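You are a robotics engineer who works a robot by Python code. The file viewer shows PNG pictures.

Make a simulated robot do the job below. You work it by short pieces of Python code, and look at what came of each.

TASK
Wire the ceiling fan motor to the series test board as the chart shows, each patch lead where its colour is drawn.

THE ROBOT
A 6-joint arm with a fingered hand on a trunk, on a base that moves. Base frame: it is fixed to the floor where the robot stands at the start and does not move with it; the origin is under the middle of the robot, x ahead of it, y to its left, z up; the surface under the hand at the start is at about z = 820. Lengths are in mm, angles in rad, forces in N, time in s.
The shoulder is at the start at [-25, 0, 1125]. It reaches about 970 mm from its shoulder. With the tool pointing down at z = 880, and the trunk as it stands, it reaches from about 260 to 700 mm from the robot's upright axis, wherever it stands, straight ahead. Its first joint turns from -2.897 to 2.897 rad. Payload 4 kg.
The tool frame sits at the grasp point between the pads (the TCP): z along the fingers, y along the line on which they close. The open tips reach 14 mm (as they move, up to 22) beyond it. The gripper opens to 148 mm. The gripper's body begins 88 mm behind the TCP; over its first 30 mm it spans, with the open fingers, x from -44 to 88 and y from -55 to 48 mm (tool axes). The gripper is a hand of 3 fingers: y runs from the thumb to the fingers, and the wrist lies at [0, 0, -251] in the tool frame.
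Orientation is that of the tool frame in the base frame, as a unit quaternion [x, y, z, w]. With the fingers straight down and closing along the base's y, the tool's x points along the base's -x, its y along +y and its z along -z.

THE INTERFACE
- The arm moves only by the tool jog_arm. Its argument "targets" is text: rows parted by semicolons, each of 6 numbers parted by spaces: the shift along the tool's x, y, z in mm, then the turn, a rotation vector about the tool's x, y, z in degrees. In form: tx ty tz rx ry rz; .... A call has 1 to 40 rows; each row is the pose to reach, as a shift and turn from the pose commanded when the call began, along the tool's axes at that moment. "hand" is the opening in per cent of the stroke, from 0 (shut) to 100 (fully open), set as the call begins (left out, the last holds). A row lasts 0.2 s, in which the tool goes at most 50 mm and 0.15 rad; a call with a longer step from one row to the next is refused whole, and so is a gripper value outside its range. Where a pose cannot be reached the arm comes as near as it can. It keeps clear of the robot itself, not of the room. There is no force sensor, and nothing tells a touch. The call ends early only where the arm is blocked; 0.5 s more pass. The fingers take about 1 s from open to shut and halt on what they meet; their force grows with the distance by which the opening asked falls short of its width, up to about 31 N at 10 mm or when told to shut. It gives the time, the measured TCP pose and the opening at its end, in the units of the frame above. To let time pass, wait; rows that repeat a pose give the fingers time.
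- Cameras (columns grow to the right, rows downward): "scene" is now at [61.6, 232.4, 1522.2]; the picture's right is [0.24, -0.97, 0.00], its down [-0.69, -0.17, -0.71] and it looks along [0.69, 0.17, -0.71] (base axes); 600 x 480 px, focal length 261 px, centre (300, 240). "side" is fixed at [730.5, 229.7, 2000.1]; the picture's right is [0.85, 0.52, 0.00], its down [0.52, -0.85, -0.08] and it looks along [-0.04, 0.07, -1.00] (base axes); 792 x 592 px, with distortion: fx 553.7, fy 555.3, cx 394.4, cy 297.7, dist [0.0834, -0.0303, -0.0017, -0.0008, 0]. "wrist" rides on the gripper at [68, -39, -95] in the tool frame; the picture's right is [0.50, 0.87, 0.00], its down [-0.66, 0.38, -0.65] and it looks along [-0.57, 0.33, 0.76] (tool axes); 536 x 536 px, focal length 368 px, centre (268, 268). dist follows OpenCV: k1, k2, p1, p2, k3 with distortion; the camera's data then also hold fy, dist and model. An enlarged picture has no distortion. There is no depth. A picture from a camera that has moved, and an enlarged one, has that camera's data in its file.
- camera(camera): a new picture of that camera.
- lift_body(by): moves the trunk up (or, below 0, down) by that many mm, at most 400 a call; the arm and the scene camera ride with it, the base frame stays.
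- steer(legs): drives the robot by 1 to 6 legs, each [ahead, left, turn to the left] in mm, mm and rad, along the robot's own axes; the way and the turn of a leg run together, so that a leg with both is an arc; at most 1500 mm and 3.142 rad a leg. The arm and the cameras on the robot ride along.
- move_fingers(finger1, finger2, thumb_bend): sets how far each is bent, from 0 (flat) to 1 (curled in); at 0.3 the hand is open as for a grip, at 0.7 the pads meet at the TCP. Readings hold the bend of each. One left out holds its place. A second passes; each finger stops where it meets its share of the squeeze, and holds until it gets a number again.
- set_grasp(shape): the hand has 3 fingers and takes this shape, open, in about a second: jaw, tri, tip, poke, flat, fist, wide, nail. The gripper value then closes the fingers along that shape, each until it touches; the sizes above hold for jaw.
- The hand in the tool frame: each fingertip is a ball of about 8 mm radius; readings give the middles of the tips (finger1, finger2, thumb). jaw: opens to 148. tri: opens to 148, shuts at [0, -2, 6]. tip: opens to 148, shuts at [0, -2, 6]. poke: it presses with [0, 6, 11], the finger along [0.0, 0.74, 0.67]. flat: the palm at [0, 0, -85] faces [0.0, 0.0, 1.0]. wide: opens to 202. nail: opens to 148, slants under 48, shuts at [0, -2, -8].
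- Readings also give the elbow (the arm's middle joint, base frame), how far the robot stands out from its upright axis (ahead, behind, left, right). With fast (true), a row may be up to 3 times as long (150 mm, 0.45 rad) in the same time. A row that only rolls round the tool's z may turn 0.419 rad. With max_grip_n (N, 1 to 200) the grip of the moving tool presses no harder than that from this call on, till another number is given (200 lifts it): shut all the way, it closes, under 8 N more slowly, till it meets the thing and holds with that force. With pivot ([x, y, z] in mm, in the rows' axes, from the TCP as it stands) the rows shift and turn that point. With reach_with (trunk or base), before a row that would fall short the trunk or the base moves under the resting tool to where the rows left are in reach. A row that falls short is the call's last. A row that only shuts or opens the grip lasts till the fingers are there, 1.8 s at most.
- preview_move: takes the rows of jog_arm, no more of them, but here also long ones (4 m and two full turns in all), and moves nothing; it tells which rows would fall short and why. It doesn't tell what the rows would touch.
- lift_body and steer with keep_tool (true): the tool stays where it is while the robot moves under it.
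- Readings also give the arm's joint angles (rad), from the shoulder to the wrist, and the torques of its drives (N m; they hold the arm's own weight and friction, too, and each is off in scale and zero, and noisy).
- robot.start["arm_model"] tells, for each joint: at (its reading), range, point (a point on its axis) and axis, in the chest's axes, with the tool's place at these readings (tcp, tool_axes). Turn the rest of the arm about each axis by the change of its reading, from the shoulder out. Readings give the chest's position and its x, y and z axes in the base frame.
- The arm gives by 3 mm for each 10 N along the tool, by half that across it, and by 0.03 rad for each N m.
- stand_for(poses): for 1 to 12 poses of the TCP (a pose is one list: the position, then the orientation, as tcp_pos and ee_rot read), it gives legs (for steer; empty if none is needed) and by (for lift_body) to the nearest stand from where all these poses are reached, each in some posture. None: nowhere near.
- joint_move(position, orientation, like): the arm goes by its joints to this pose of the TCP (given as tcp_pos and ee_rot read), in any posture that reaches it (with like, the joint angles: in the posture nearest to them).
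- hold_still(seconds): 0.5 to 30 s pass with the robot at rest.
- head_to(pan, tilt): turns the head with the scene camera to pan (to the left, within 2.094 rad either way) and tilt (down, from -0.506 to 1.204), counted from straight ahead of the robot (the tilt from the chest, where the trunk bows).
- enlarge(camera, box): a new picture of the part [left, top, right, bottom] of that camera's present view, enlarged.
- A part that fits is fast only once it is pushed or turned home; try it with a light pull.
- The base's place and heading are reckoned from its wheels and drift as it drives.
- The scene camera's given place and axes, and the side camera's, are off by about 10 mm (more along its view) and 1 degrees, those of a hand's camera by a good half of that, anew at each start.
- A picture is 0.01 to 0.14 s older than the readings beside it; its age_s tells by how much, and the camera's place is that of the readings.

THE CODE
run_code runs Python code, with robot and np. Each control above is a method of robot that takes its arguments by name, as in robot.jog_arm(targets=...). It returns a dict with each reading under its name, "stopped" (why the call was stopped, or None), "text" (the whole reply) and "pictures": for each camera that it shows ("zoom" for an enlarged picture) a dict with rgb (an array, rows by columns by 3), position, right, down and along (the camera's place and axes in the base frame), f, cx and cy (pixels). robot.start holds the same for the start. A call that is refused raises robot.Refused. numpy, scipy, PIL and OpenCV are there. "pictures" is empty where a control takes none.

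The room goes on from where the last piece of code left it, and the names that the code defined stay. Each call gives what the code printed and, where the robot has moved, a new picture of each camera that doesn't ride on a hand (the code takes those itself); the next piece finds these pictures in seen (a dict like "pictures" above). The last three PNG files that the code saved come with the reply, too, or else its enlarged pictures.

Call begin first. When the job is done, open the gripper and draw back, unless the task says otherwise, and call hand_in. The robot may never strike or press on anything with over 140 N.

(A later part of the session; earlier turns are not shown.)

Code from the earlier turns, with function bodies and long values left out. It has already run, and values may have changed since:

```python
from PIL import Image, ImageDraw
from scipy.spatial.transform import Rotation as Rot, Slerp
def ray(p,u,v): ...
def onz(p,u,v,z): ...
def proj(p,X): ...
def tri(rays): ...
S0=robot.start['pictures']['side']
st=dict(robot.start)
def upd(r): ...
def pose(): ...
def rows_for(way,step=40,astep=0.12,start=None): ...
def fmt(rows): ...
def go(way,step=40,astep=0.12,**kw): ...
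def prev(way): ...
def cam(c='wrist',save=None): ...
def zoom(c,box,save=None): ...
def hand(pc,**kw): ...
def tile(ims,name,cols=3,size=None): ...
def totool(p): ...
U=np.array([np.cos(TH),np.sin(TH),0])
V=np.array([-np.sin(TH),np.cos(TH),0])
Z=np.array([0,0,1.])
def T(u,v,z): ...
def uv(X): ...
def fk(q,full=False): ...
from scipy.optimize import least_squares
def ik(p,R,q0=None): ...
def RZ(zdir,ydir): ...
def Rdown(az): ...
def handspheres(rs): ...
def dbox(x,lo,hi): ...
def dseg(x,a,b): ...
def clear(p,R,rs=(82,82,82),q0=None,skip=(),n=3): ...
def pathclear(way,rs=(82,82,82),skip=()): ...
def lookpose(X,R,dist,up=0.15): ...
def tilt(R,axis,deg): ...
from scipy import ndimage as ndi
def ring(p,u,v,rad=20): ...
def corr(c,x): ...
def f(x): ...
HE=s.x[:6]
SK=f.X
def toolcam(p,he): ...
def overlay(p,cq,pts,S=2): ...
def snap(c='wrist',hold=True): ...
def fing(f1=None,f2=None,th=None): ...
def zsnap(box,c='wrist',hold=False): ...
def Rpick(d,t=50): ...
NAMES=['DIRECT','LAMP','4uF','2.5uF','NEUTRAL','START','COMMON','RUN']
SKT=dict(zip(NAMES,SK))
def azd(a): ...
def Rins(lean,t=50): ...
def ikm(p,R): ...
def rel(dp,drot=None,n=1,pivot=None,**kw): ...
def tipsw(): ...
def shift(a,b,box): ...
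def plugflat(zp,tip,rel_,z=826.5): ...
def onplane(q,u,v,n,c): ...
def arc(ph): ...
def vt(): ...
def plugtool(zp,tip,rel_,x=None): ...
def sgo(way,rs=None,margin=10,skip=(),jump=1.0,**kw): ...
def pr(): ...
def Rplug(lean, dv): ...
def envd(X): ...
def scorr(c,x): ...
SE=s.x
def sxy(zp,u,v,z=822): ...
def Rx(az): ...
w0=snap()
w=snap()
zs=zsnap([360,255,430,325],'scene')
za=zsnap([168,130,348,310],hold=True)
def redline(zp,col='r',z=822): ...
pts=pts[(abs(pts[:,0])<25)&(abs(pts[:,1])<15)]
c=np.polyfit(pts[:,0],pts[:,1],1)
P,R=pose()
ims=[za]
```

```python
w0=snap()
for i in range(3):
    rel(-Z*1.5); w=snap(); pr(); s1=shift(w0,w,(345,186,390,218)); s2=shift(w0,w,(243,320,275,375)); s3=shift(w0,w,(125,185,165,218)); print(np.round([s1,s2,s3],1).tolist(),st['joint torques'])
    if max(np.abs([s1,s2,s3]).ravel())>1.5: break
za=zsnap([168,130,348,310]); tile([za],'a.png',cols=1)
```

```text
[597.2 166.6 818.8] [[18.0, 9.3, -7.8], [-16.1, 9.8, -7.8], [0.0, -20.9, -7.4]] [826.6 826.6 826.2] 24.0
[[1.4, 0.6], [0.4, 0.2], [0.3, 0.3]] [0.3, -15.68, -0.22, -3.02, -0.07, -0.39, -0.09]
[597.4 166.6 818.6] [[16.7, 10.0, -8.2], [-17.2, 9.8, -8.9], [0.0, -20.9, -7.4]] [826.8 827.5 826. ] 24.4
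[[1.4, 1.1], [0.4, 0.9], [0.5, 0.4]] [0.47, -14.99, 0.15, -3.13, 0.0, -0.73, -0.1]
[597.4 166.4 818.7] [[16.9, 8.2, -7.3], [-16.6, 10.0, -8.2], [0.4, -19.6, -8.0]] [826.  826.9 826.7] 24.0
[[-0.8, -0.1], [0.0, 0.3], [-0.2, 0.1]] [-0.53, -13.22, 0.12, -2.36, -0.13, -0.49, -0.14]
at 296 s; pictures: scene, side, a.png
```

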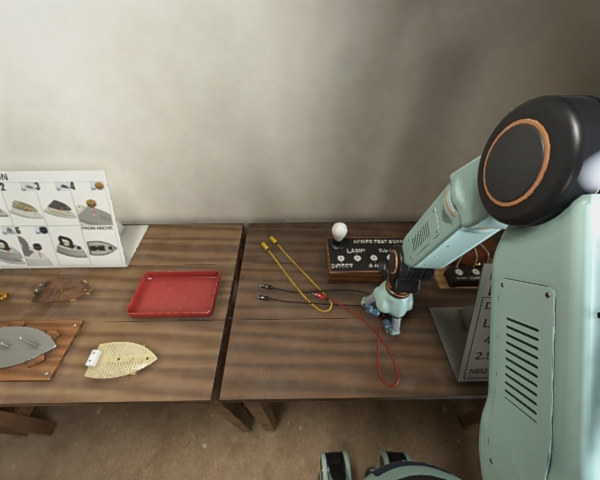

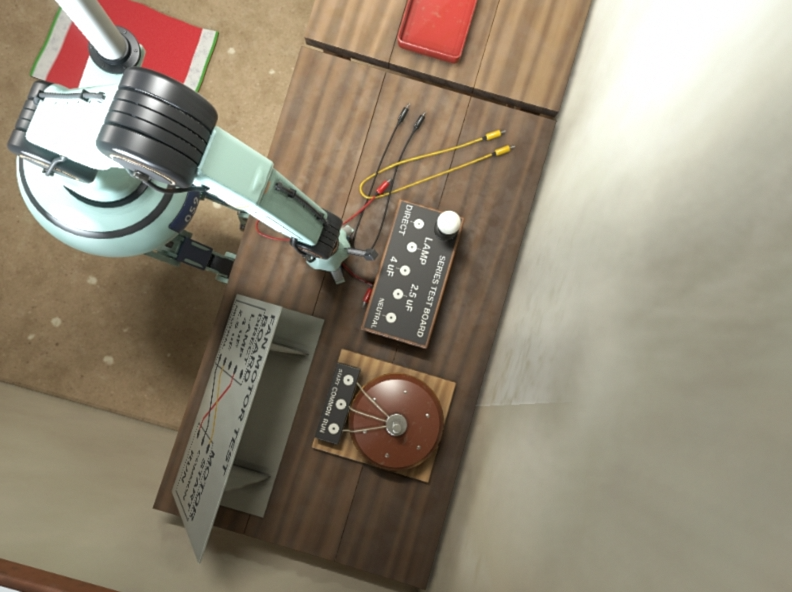

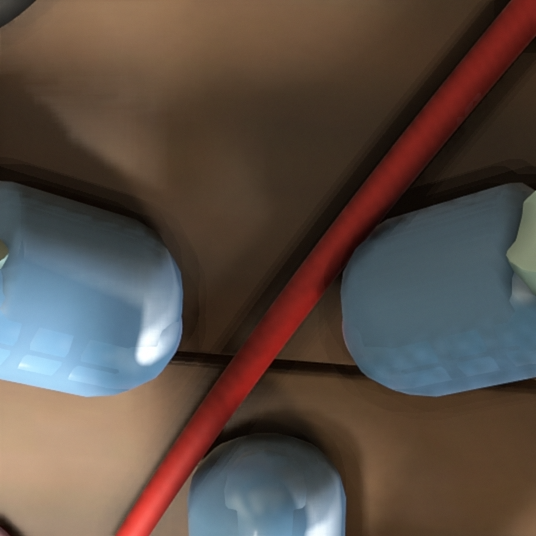

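```python
rel(Z*3); ims=[]
hand(0,max_grip_n=5); ims.append(zsnap([168,130,348,310],hold=True)); pr()
rel(Z*32,n=4); ims.append(snap()); pr()
tile(ims,'a.png',cols=2)
```

```text
nail 0 w 10.4 [0.73, 0.73, 0.61] [[10.7, 6.1, -7.8], [-10.7, 6.4, -8.2], [0.0, -13.2, -7.7]]
[596.7 166.7 820.6] [[8.3, 4.9, -8.1], [-8.4, 4.3, -7.0], [0.9, -9.4, -7.7]] [828.7 827.6 828.3] 0.4
[596.  166.4 851.1] [[7.3, 4.2, -8.8], [-6.8, 3.9, -7.7], [0.1, -9.3, -7.9]] [859.9 858.8 859. ] 0.5
at 299 s; pictures: scene, side, a.png
```

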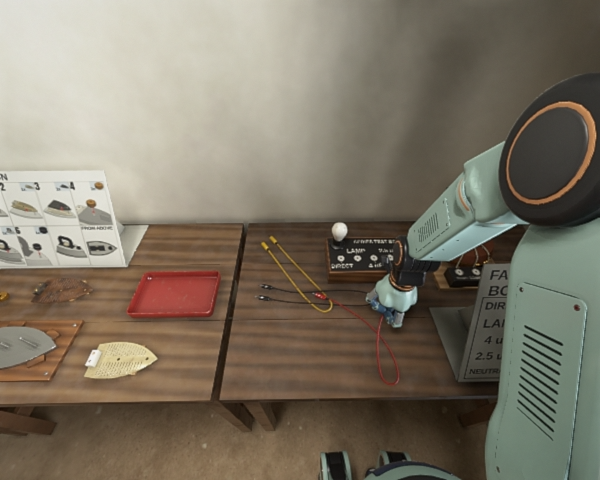

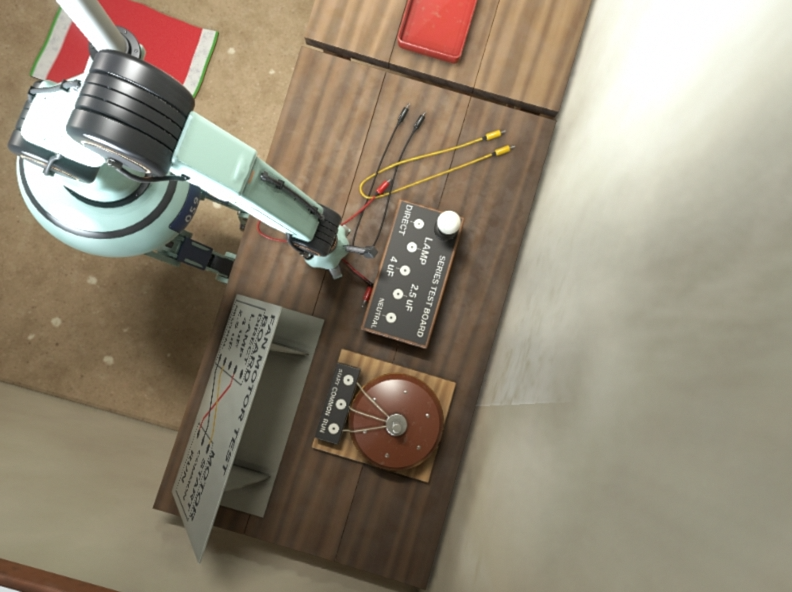

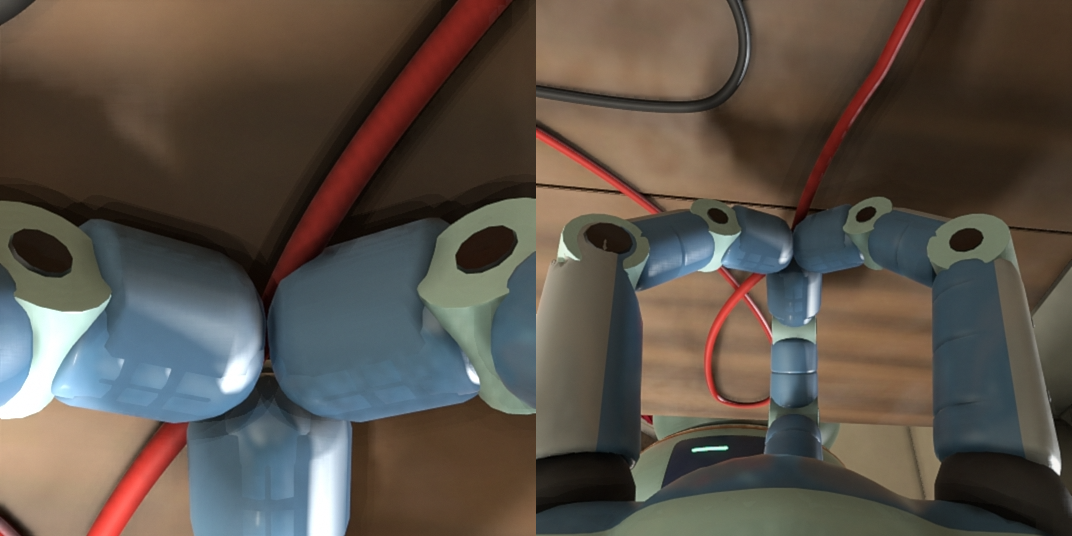

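```python
rel(Z*40-U*25+V*10,n=6); w=snap(); pr(); zs=zsnap([330,255,450,375],'scene')
tile([w,zs],'a.png',cols=2)
```

```text
[572.3 176.9 889.4] [[7.3, 4.2, -8.8], [-6.8, 3.9, -7.7], [0.1, -9.3, -7.9]] [898.2 897.1 897.3] 0.4
at 302 s; pictures: scene, side, a.png
```

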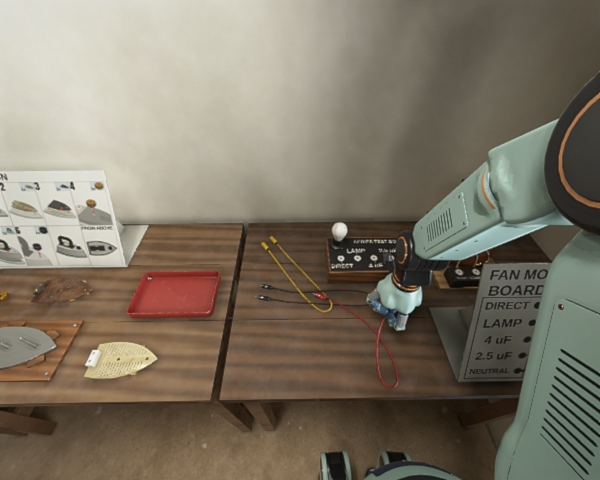

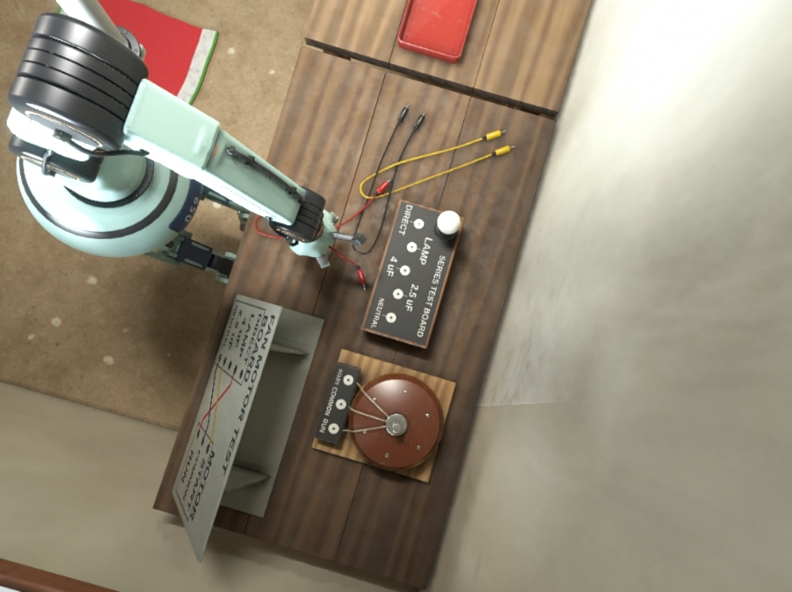

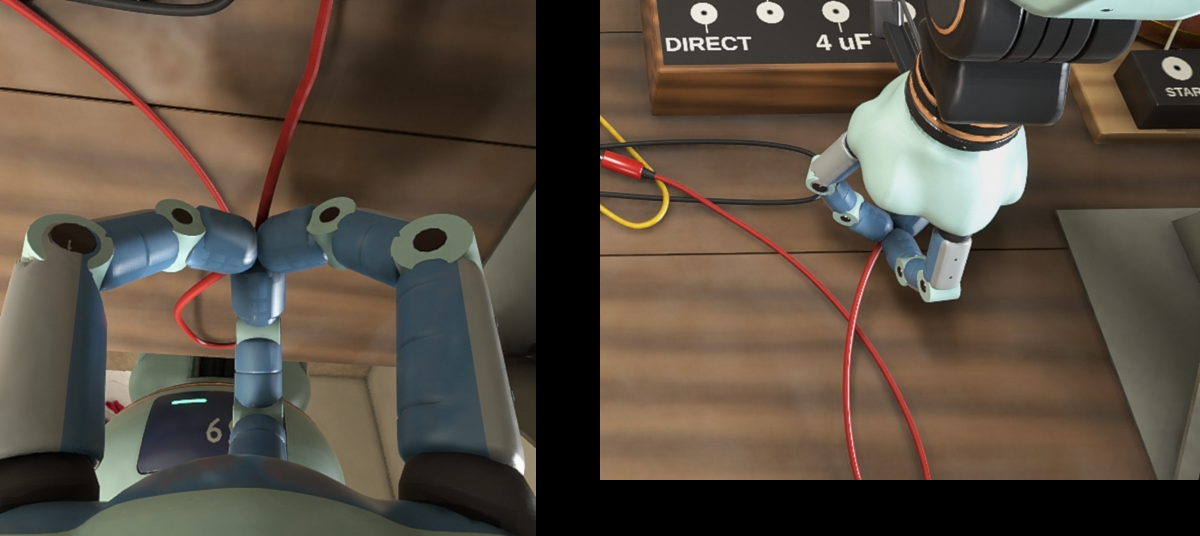

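```python
R=Rx(-23.5); go([(T(585,172,940),R),(T(595,170,1000),R)],step=8)
upd(robot.hold_still(seconds=2)); w=snap(); pr(); zs=zsnap([350,230,450,350],'scene')
tile([w,zs],'a.png',cols=2)
```

```text
at [ 531.2  316.1 1001.4] err [-0.1 -1.1  1.4] ang 0.003 w 0.3 q [0.047, 0.15, 0.0, 2.094, 0.007, 0.764, 1.925]
[ 594.8  168.8 1001.1] [[7.3, 4.2, -8.8], [-6.8, 3.9, -7.7], [0.1, -9.3, -7.9]] [1009.9 1008.8 1009. ] 0.3
at 308 s; pictures: scene, side, a.png
```

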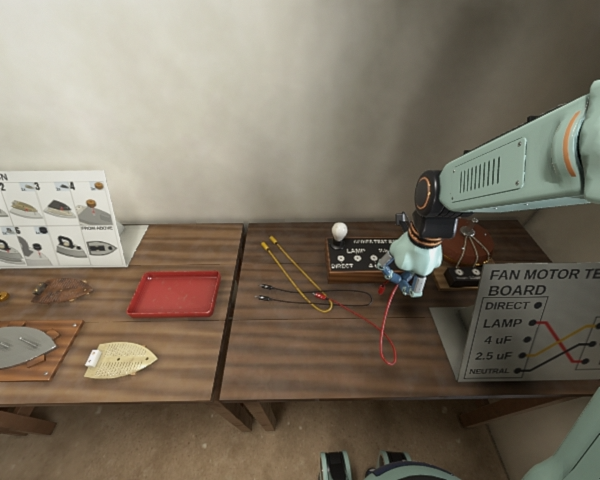

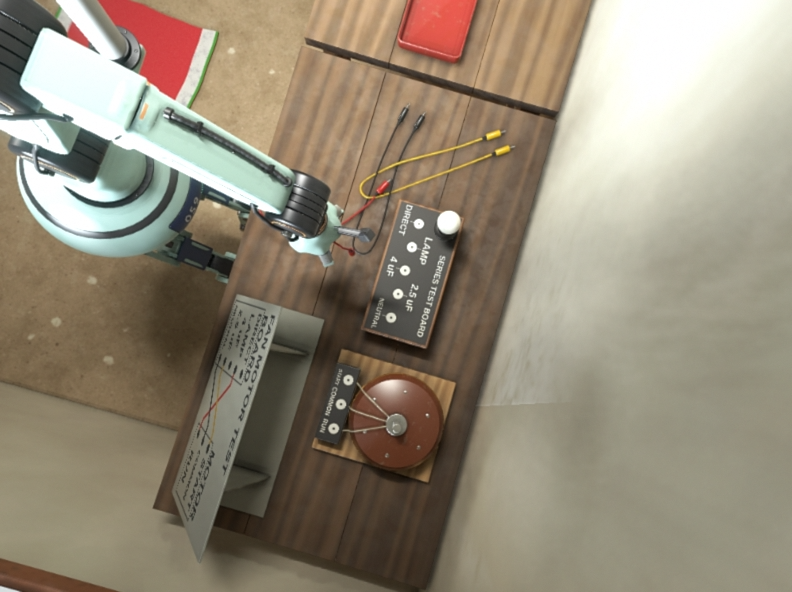

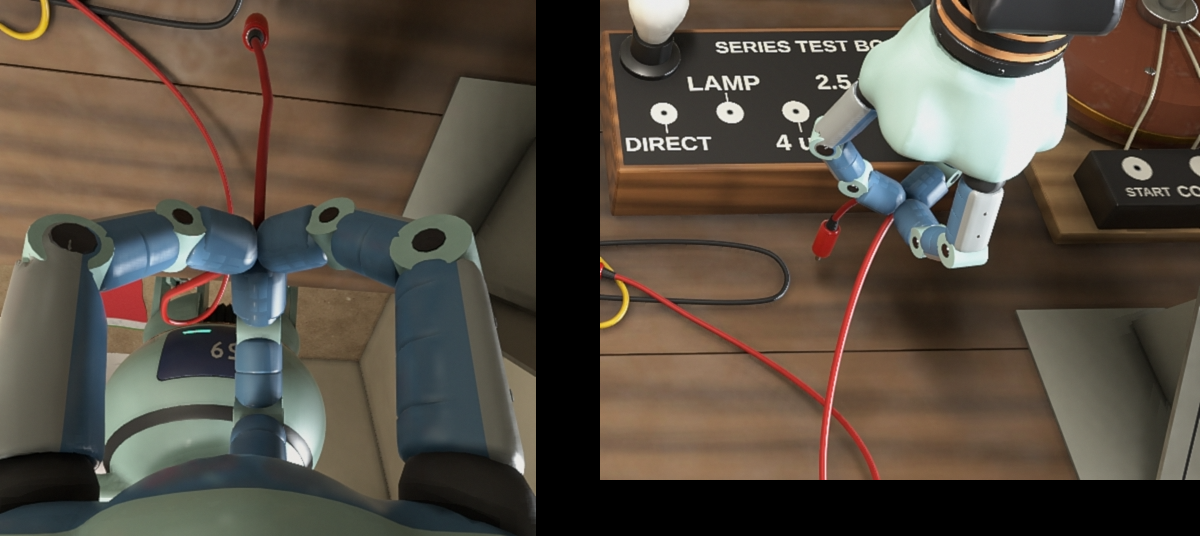

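```python
zw=zsnap([216,0,306,90]); zc=zsnap([360,265,410,315],'scene'); zd=zsnap([325,225,385,275],'side')
upd(robot.hold_still(seconds=0.7)); zw2=zsnap([216,0,306,90])
tile([zw,zw2,zc,zd],'a.png',cols=2)
```

```text
at 308 s; pictures: scene, side, a.png
```

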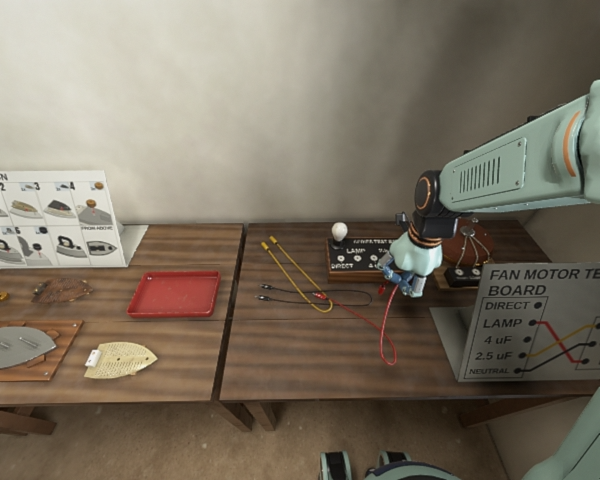

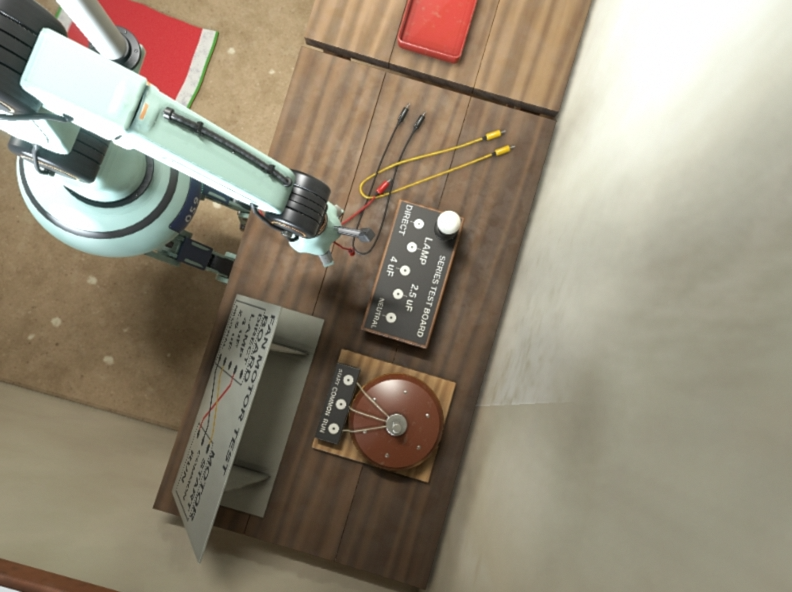

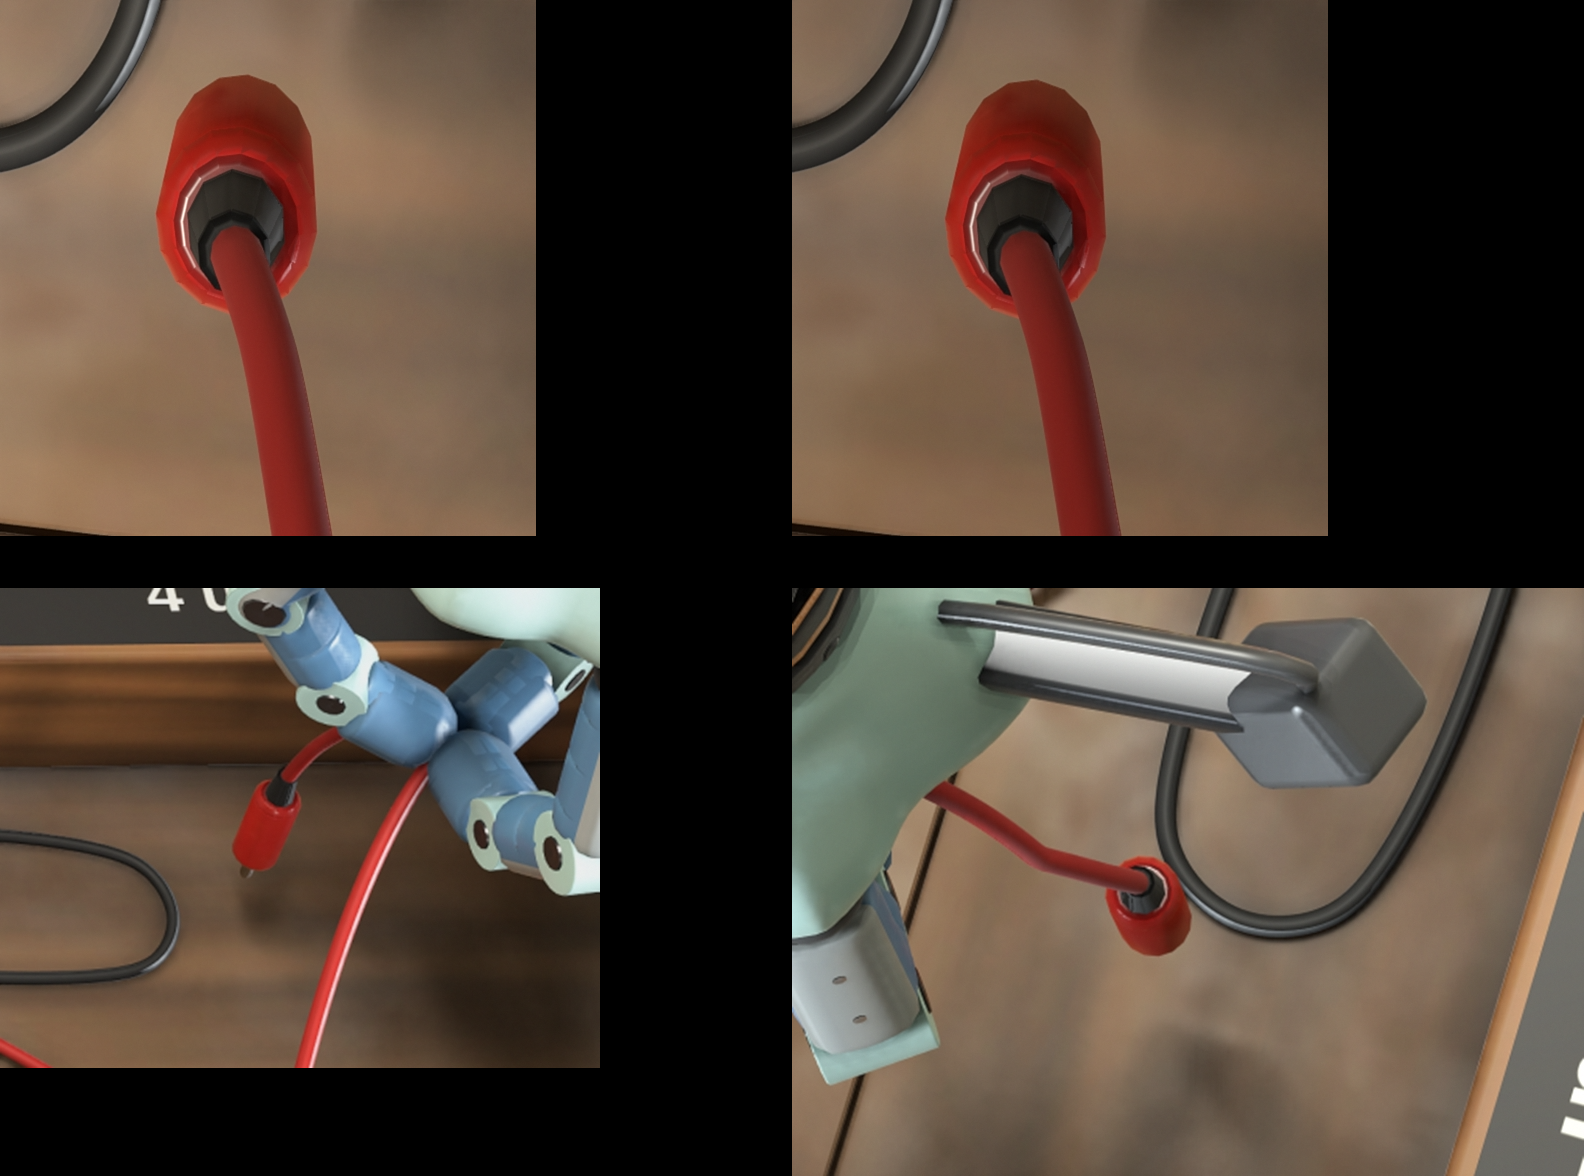

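```python
def calscene(zp,idx,show=False,rad=14):
    obs=[]
    for j in idx:
        px=proj(scorr(zp,CE),SK[j]); 
        try: r_=ring(zp,*px,rad); obs.append((SK[j],r_[:2])); print(NAMES[j],px,r_)
        except Exception as e: print(j,'fail',px)
    return obs
CE=np.zeros(6)
print([proj(zs,SK[j]) for j in range(8)])
obs=[(zs,SK[j],ring(zs,*px,18)[:2]) for j,px in [(0,(63,113)),(1,(130,113)),(2,(196,111)),(5,(536,168))]]
obs.append((zs,T(813.4,279.4,880),np.array([51,58.])))
s=least_squares(lambda x:np.r_[np.concatenate([(proj(scorr(c,x),X)-px)/(0.7 if i<4 else 4) for i,(c,X,px) in enumerate(obs)]),x[:3]/12,x[3:]/0.02],np.zeros(6),x_scale='jac'); CE=s.x
print(CE[:3],np.degrees(CE[3:]),s.fun[:-6].round(1))
def sph(a,b): return np.array([np.sin(a),np.sin(b),-np.sqrt(max(1e-9,1-np.sin(a)**2-np.sin(b)**2))])
def fitplug(feats,X0):
    # feats: (camera, s along plug from tip, pixel, weight)
    def f(x):
        d=sph(x[3],x[4]); return np.concatenate([(proj(c,x[:3]-d*s_)-np.array(px))*np.linalg.norm(x[:3]-c['position'])/c['f']*w_ for c,s_,px,w_ in feats])
    s=least_squares(f,np.r_[X0,0,0],x_scale='jac'); d=sph(*s.x[3:]); print('tip',uv(s.x[:3]),'tilt u,v deg',np.degrees(np.arcsin([d@U,d@V])),'res',s.fun.round(1)); return s.x[:3],d
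c1,c2,c3=scorr(zc,CE),scorr(zd,SE),corr(zw,HE)
tp,d=fitplug([(c1,0,(246,288),1),(c1,54,(288,189),1),(c2,54,(351,294),1),(c2,14,(364,332),1),(c3,54,(238,250),1),(c3,14,(243,142),1)],T(650,160,850))
```

```text
[array([ 63.8, 111.1]), array([129.1, 110.7]), array([194.4, 110.4]), array([259.6, 110. ]), array([324.9, 109.7]), array([531.3, 168.6]), array([598.2, 168.2]), array([665.1, 167.8])]
[ 5.  -3.2 -4.1] [ 0.5 -0.  -0.1] [ 0.2 -0.1 -0.1  0.   0.2 -0.  -0.1  0.  -0.7  0.2]
tip [645.2 176.  859.2] tilt u,v deg [ 0.6 -0.1] res [-0.9 -0.8 -0.5 -0.1 -0.6  0.7  0.2  1.1 -0.4 -0.3  0.   1.2]
at 308 s; pictures: none, as the robot has not moved
```

```python
P,R=pose(); off=tp-P; print(uv(off))
pt=SKT['LAMP']+Z*15-off
sgo([(P+Z*50,R),(pt+Z*12,R),(pt,R)],step=8)
upd(robot.hold_still(seconds=2.5))
def views(X,sc=40,sd=36,wr=100):
    out=[]
    for c,e,wd,asp in [('scene',CE,sc,0.8),('side',SE,sd,592/792),('wrist',None,wr,1)]:
        if c=='side': px=proj(scorr(S0,SE),X)
        else:
            f_=robot.camera(camera=c)['pictures'][c]; px=proj(scorr(f_,CE) if c=='scene' else corr(f_,HE),X)
        W,H=dict(scene=(600,480),side=(792,592),wrist=(536,536))[c]
        x0=min(max(0,px[0]-wd/2),W-wd); y0=min(max(0,px[1]-wd*asp/2),H-wd*asp)
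        out.append(zsnap([x0,y0,x0+wd,y0+wd*asp],c))
    return out
def tile3(v,name='a.png'):
    ims=[Image.fromarray(i['rgb']) for i in v]; T_=Image.new('RGB',(sum(i.size[0] for i in ims),max(i.size[1] for i in ims))); x=0
    for i in ims: T_.paste(i,(x,0)); x+=i.size[0]
    T_.save(name)
v3=views(SKT['LAMP']+Z*25); tile3(v3)
```

```text
[  50.4    7.2 -141.9]
check ((98.6, 'kn', 'chart'), np.float64(0.0), np.float64(0.15), [-0.06, 0.35, 0.0, 1.64, -0.01, 1.01, 2.04])
at [ 628.4  390.3 1036.2] err [-0.1 -0.1 -1.7] ang 0.003 w 0.3 q [-0.059, 0.353, 0.0, 1.644, -0.01, 1.012, 2.042]
at 316 s; pictures: scene, side, a.png
```

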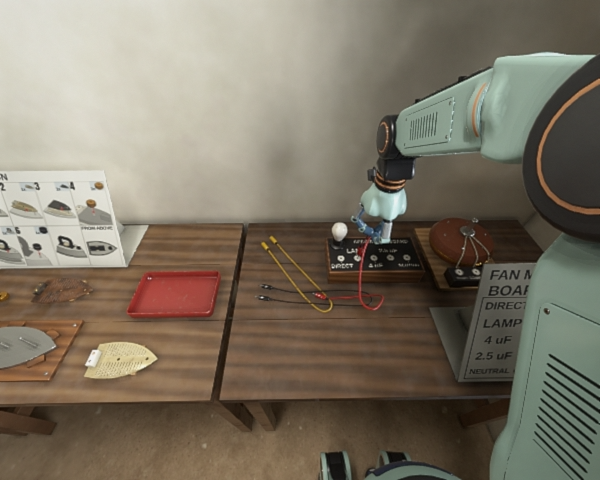

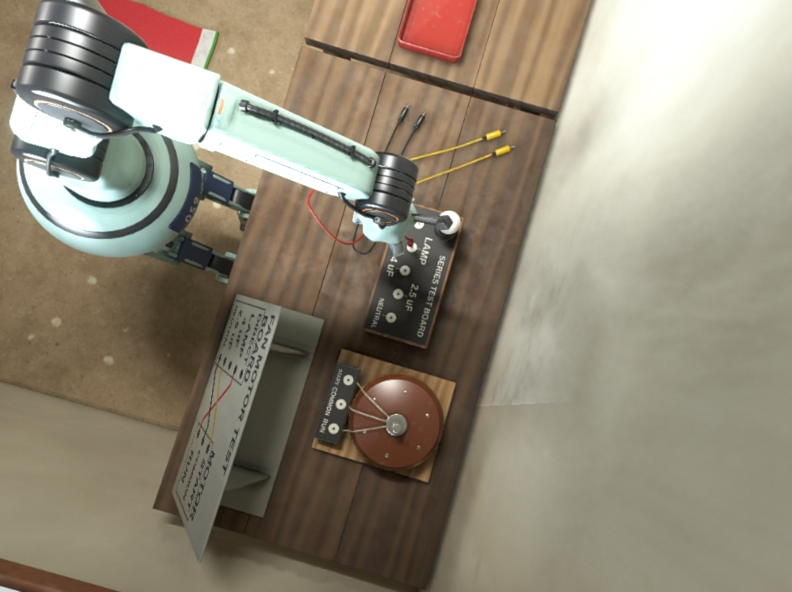

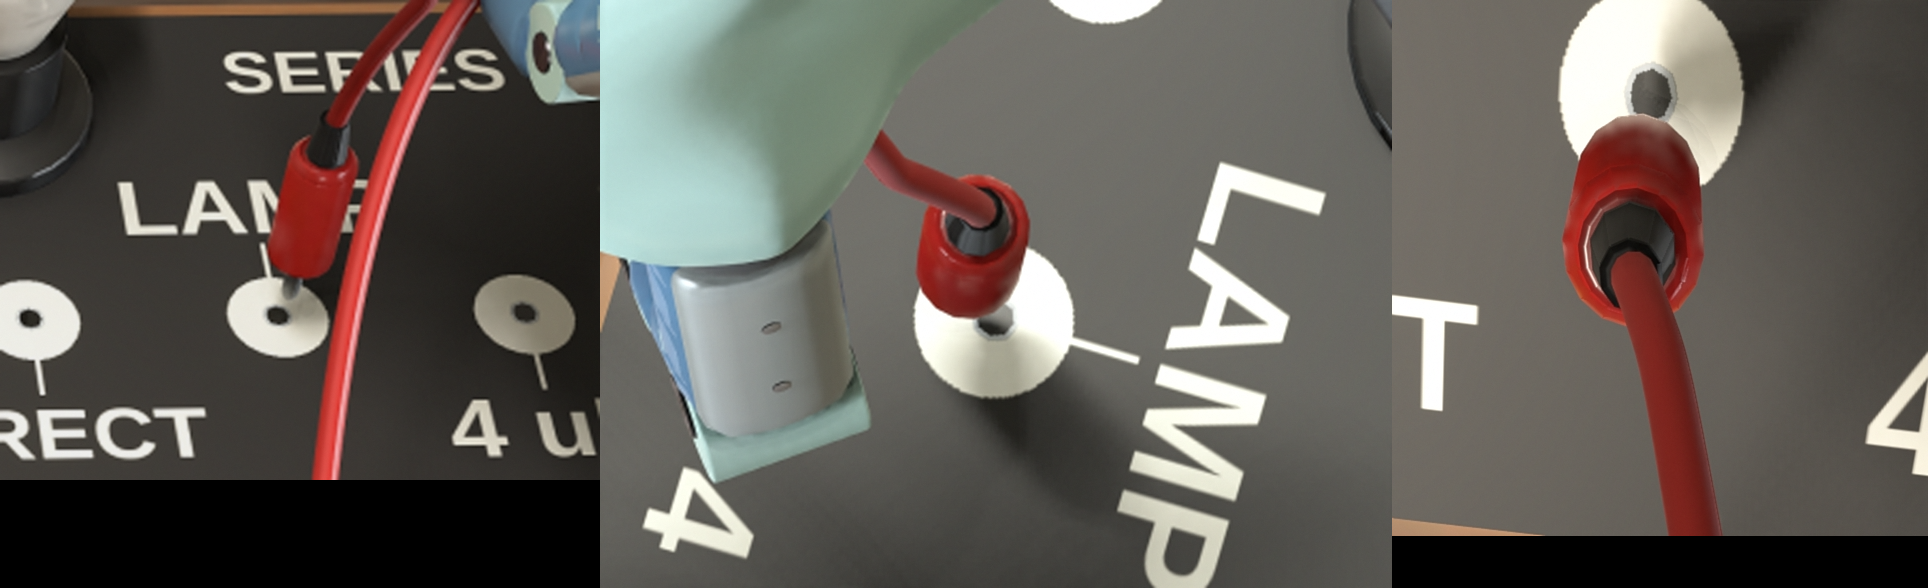

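```python
def projN(p,X):
    X=np.array(X,float)-p['position']; z=X@p['along']
    return np.c_[p['cx']+p['f']*(X@p['right'])/z,p['cy']+p.get('fy',p['f'])*(X@p['down'])/z]
def sample(im,P):
    return np.stack([ndi.map_coordinates(im[...,k],[P[...,1]-.5,P[...,0]-.5],order=1,mode='nearest') for k in range(3)],-1)
def edges(im,pts,nrm,rng,kind=None):
    t=np.arange(-rng,rng+.01,.5); P=pts[:,None,:]+t[None,:,None]*nrm[:,None,:]; S=sample(im,P)
    if kind=='ring': g=-np.gradient(S.mean(-1),axis=1)
    elif kind=='r': g=-np.gradient((S[...,0]-S[...,1])/(S[...,0]+S[...,1]+20)*200,axis=1)
    elif kind=='y': g=-np.gradient((S[...,1]-S[...,2])/(S[...,1]+S[...,2]+20)*200,axis=1)
    elif kind=='k': g=np.abs(np.gradient(np.log(S.mean(-1)+8)*60,axis=1))
    else: g=np.linalg.norm(np.gradient(S,axis=1),axis=-1)
    g=ndi.gaussian_filter1d(g,1.5,axis=1); k=(g*np.exp(-(t/rng)**2*0.7)).argmax(1); s=g[np.arange(len(k)),k]
    ok=(s>(0.8 if kind=='k' else 2))&(k>0)&(k<len(t)-1)&(pts[:,0]>3)&(pts[:,1]>3)&(pts[:,0]<im.shape[1]-3)&(pts[:,1]<im.shape[0]-3)
    return pts+t[k][:,None]*nrm,ok
ANG=np.linspace(0,2*np.pi,72,endpoint=False)
def ringcal(c,X,RR=10.):
    im=c['rgb'].astype(float); c=dict(c); mm=c['f']/np.linalg.norm(X-c['position'])
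    C=X+RR*np.c_[np.cos(ANG),np.sin(ANG),0*ANG]
    for rg in[4,2,1,0.7]:
        p=projN(c,C); tg=np.roll(p,-1,0)-np.roll(p,1,0); n=np.c_[tg[:,1],-tg[:,0]]; n/=np.linalg.norm(n,axis=1)[:,None]; n*=np.sign(((p-p.mean(0))*n).sum(1))[:,None]
        e,ok=edges(im,p,n,max(3,rg*mm),'ring')
        if ok.sum()<10: print('ring fail'); break
        s=least_squares(lambda x:np.r_[(((p+x[:2]-e)*n).sum(1)+x[2])[ok],x[2]],np.zeros(3),loss='cauchy',f_scale=max(.6,rg*mm/4)); c['cx']+=s.x[0]; c['cy']+=s.x[1]
    c['ringfit']=(int(ok.sum()),round(float(s.x[2]/mm),2)); return c
RB=6.9
def sil(c,tp,d,pin=True):
    # silhouette points (3D) and outward normals (2D) of the body and pin
    v=tp-d*28-c['position']; v/=np.linalg.norm(v); e1=np.cross(d,v); e1/=np.linalg.norm(e1); e2=np.cross(e1,d); e2*=np.sign(e2@v)
    P=[];N=[];K=[]
    for s_ in np.linspace(16,40,10):
        for sg in(1,-1): P.append(tp-d*s_+sg*RB*e1); N.append(sg*e1); K.append(0)
    for a in np.linspace(-1.35,1.35,16):
        n=np.sin(a)*e1-np.cos(a)*e2; P.append(tp-d*14+RB*n); N.append(n); K.append(0)
    for a in list(np.linspace(.8,1.4,4))+list(-np.linspace(.8,1.4,4)):
        n=np.sin(a)*e1+np.cos(a)*e2; P.append(tp-d*42.5+RB*n); N.append(n); K.append(0)
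    if pin:
        cs=abs(d@v); hid=RB*cs/max(1e-3,np.sqrt(1-cs*cs))
        for s_ in np.linspace(2,12,6):
            if s_<14-hid-0.5:
                for sg in(1,-1): P.append(tp-d*s_+sg*1.85*e1); N.append(sg*e1); K.append(1)
    return np.array(P),np.array(N),np.array(K)
def fitsil(cs,tp,d=None,col='r',rngs=(4,2.5,1.5,1,0.7),tiltw=3.,show='a.png',zprior=None):
    x=np.r_[tp,0,0] if d is None else np.r_[tp,np.arcsin(d[0]),np.arcsin(d[1])]
    for rg in rngs:
        M=[]
        for c in cs:
            d=sph(*x[3:]); P,N,K=sil(c,x[:3],d); p=projN(c,P); n=projN(c,P+N*0.1)-p
            mm=c['f']/np.linalg.norm(x[:3]-c['position'])
            # true 2D normal of the outline
            tg=np.where((abs(N@np.cross(d,(x[:3]-d*28-c['position'])/np.linalg.norm(x[:3]-d*28-c['position'])))/np.linalg.norm(np.cross(d,(x[:3]-d*28-c['position'])/np.linalg.norm(x[:3]-d*28-c['position'])))>0.9999)[:,None],d[None,:],np.cross(N,d))
            t2=projN(c,P+tg*0.1)-p; n2=np.c_[t2[:,1],-t2[:,0]]; n2/=np.linalg.norm(n2,axis=1)[:,None]; n2*=np.sign((n2*n).sum(1))[:,None]
            im=c['rgb'].astype(float); e,ok=edges(im,p,n2,max(2.5,rg*mm),col)
            if (K==1).any() and rg<=1:
                e2,ok2=edges(im,p,n2,max(2.5,rg*mm),None); e[K==1]=e2[K==1]; ok[K==1]=ok2[K==1]
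            else: ok[K==1]=False
            M.append((c,e,n2,ok,mm,P-x[:3],d))
        def f(y):
            d2=sph(*y[3:]); out=[]
            for c,e,n2,ok,mm,Pl,d in M:
                out.append((((projN(c,y[:3]+Rot.from_rotvec(np.cross(d,d2)).apply(Pl))-e)*n2).sum(1)/mm)[ok])
            return np.r_[np.concatenate(out),y[3:]*tiltw,[] if zprior is None else (y[2]-zprior[0])*zprior[1]]
        s=least_squares(f,x,loss='cauchy',f_scale=max(0.15,rg/5),x_scale=[1,1,1,.03,.03]); x=s.x
    d=sph(*x[3:])
    if show:
        ims=[]
        for c,e,n2,ok,mm,_,_ in M:
            im=Image.fromarray(c['rgb']); dr=ImageDraw.Draw(im)
            for u,v in projN(c,sil(c,x[:3],d)[0]): dr.ellipse([u-1,v-1,u+1,v+1],fill=(0,255,0))
            u,v=projN(c,[x[:3]])[0]; dr.line([u-5,v,u+5,v],fill=(0,255,255)); dr.line([u,v-5,u,v+5],fill=(0,255,255))
            ims.append(dict(rgb=np.array(im)))
        tile3(ims,show)
    print('tilt u,v',np.degrees(np.arcsin([d@U,d@V])),'n',[int(m[3].sum()) for m in M],'med',round(float(np.median(abs(s.fun))),2))
    return x[:3],d
def calviews(v3,X):
    out=[]
    for c in v3:
        H=c['rgb'].shape[0]; c=scorr(c,CE) if H==480 else (corr(c,HE) if H==536 else scorr(c,SE))
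        c2=ringcal(c,X); print('shift mm',np.array([c2['cx']-c['cx'],c2['cy']-c['cy']])*np.linalg.norm(X-c['position'])/c['f'],c2['ringfit']); out.append(c2)
    return out
X=SKT['LAMP']; cs=calviews(v3,X); tp,d=fitsil(cs,X+Z*12-U*3); print('tip - socket',uv(tp-X))
```

```text
shift mm [ 0. -0.] (69, 0.08)
shift mm [ 0.1 -0.4] (54, 0.12)
shift mm [-1.5  1. ] (45, 0.05)
tilt u,v [0.4 0.4] n [47, 30, 28] med 0.18
tip - socket [-5.   0.7 14. ]
at 316 s; pictures: a.png
```

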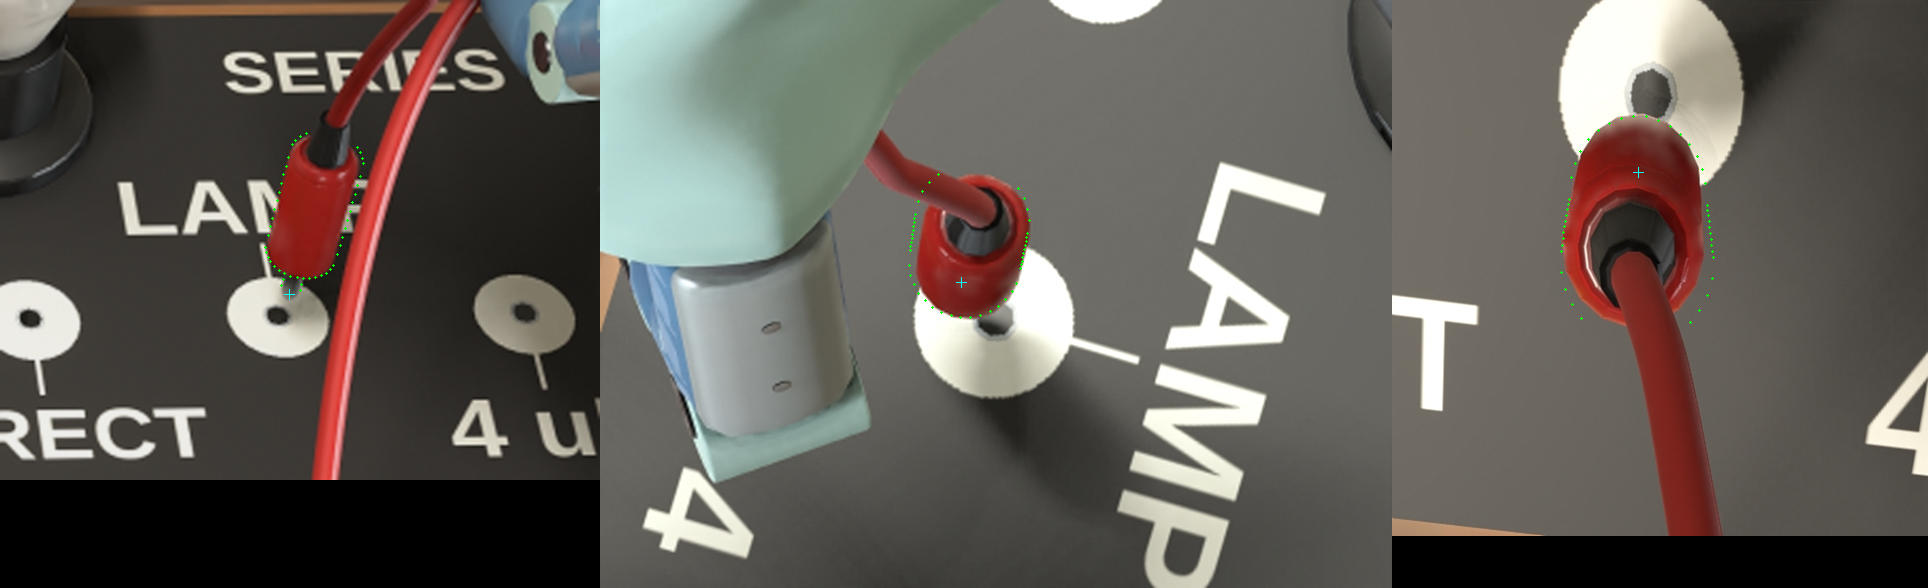

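```python
RB=6.42
tp,d=fitsil(cs,tp,d,show=None); e=tp-X; print('tip - socket',uv(e))
rel(Z*4-e,n=6); upd(robot.hold_still(seconds=2.5))
v3=views(X+Z*20); cs=calviews(v3,X); tp,d=fitsil(cs,X+Z*4); print('tip - socket',uv(tp-X))
```

```text
tilt u,v [-0.2 -0.3] n [50, 41, 42] med 0.08
tip - socket [-4.8  0.5 12.7]
shift mm [ 0. -0.] (72, 0.08)
shift mm [ 0.1 -0.4] (57, 0.11)
shift mm [-0.8 -0.2] (54, 0.07)
tilt u,v [-0.2 -0.2] n [50, 41, 44] med 0.09
tip - socket [ 0.4 -0.5  4.1]
at 321 s; pictures: scene, side, a.png
```

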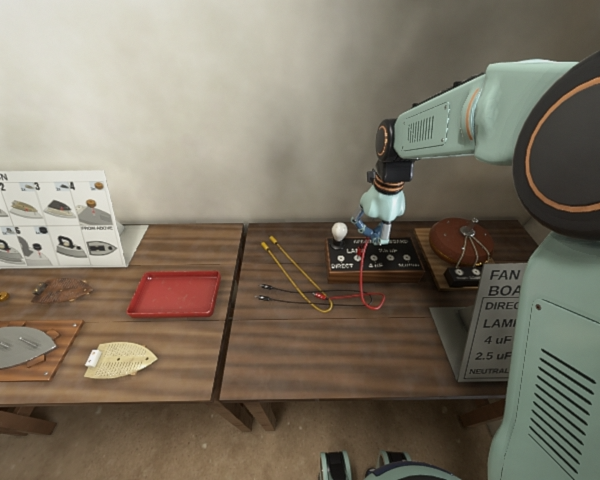

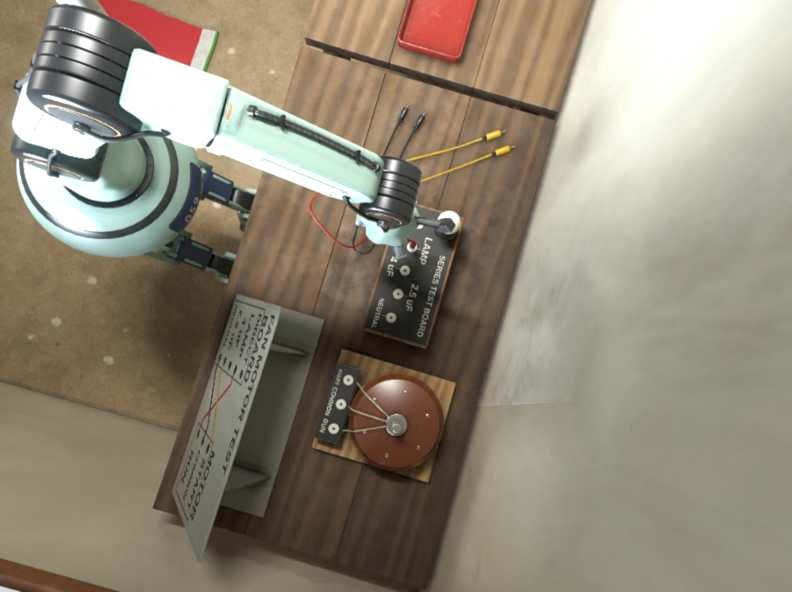

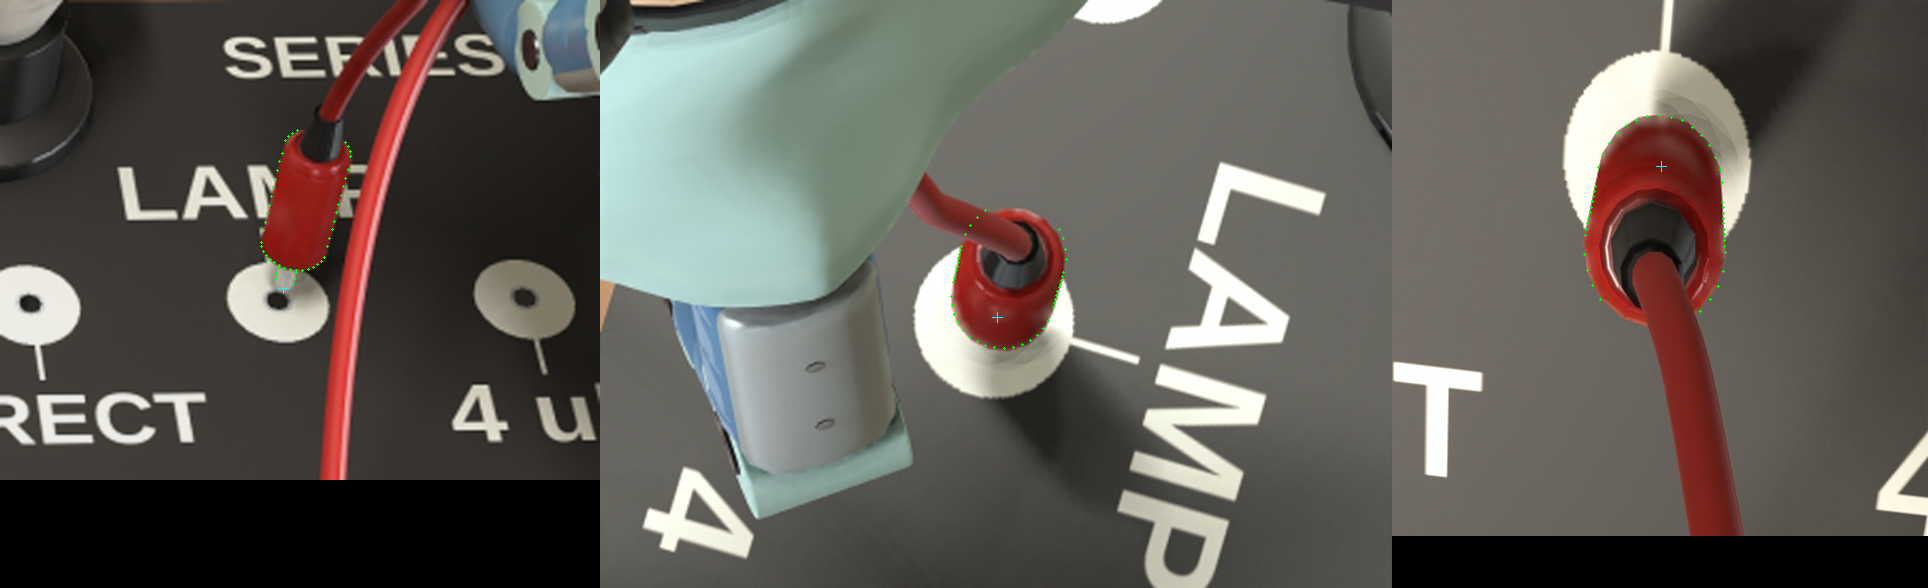

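```python
def meas(X,guess,col='r',hold=1.5,d=None,**kw):
    upd(robot.hold_still(seconds=hold)); v3=views(X+Z*20); cs=calviews(v3,X); tp,d=fitsil(cs,guess,d,col=col,**kw); print('tip - socket',uv(tp-X)); return tp,d
rel(Z*1.8-(tp-X),n=3); tp,d=meas(X,X+Z*2,show=None)
e=tp-X; e[2]=0
if np.linalg.norm(e)>0.35:
    rel(-e,n=2); tp,d=meas(X,X+Z*2,show=None)
rel(-Z*8,n=6); tp,d=meas(X,X-Z*4)
```

```text
shift mm [ 0. -0.] (61, 0.07)
shift mm [ 0.1 -0.3] (60, 0.1)
shift mm [-0.   0.6] (56, 0.14)
tilt u,v [ 0.  -0.1] n [48, 41, 44] med 0.07
tip - socket [-0.4  0.5  1.9]
shift mm [ 0. -0.] (61, 0.07)
shift mm [ 0.1 -0.3] (60, 0.09)
shift mm [-0.   0.6] (56, 0.14)
tilt u,v [-0.  -0.1] n [48, 41, 44] med 0.07
tip - socket [-0.4  0.5  1.9]
shift mm [ 0. -0.] (61, 0.08)
shift mm [ 0.1 -0.3] (60, 0.08)
shift mm [-0.5  0.7] (62, 0.11)
tilt u,v [ 1.  -4.8] n [46, 22, 24] med 0.13
tip - socket [ 3.  -0.3 -1. ]
at 328 s; pictures: scene, side, a.png
```

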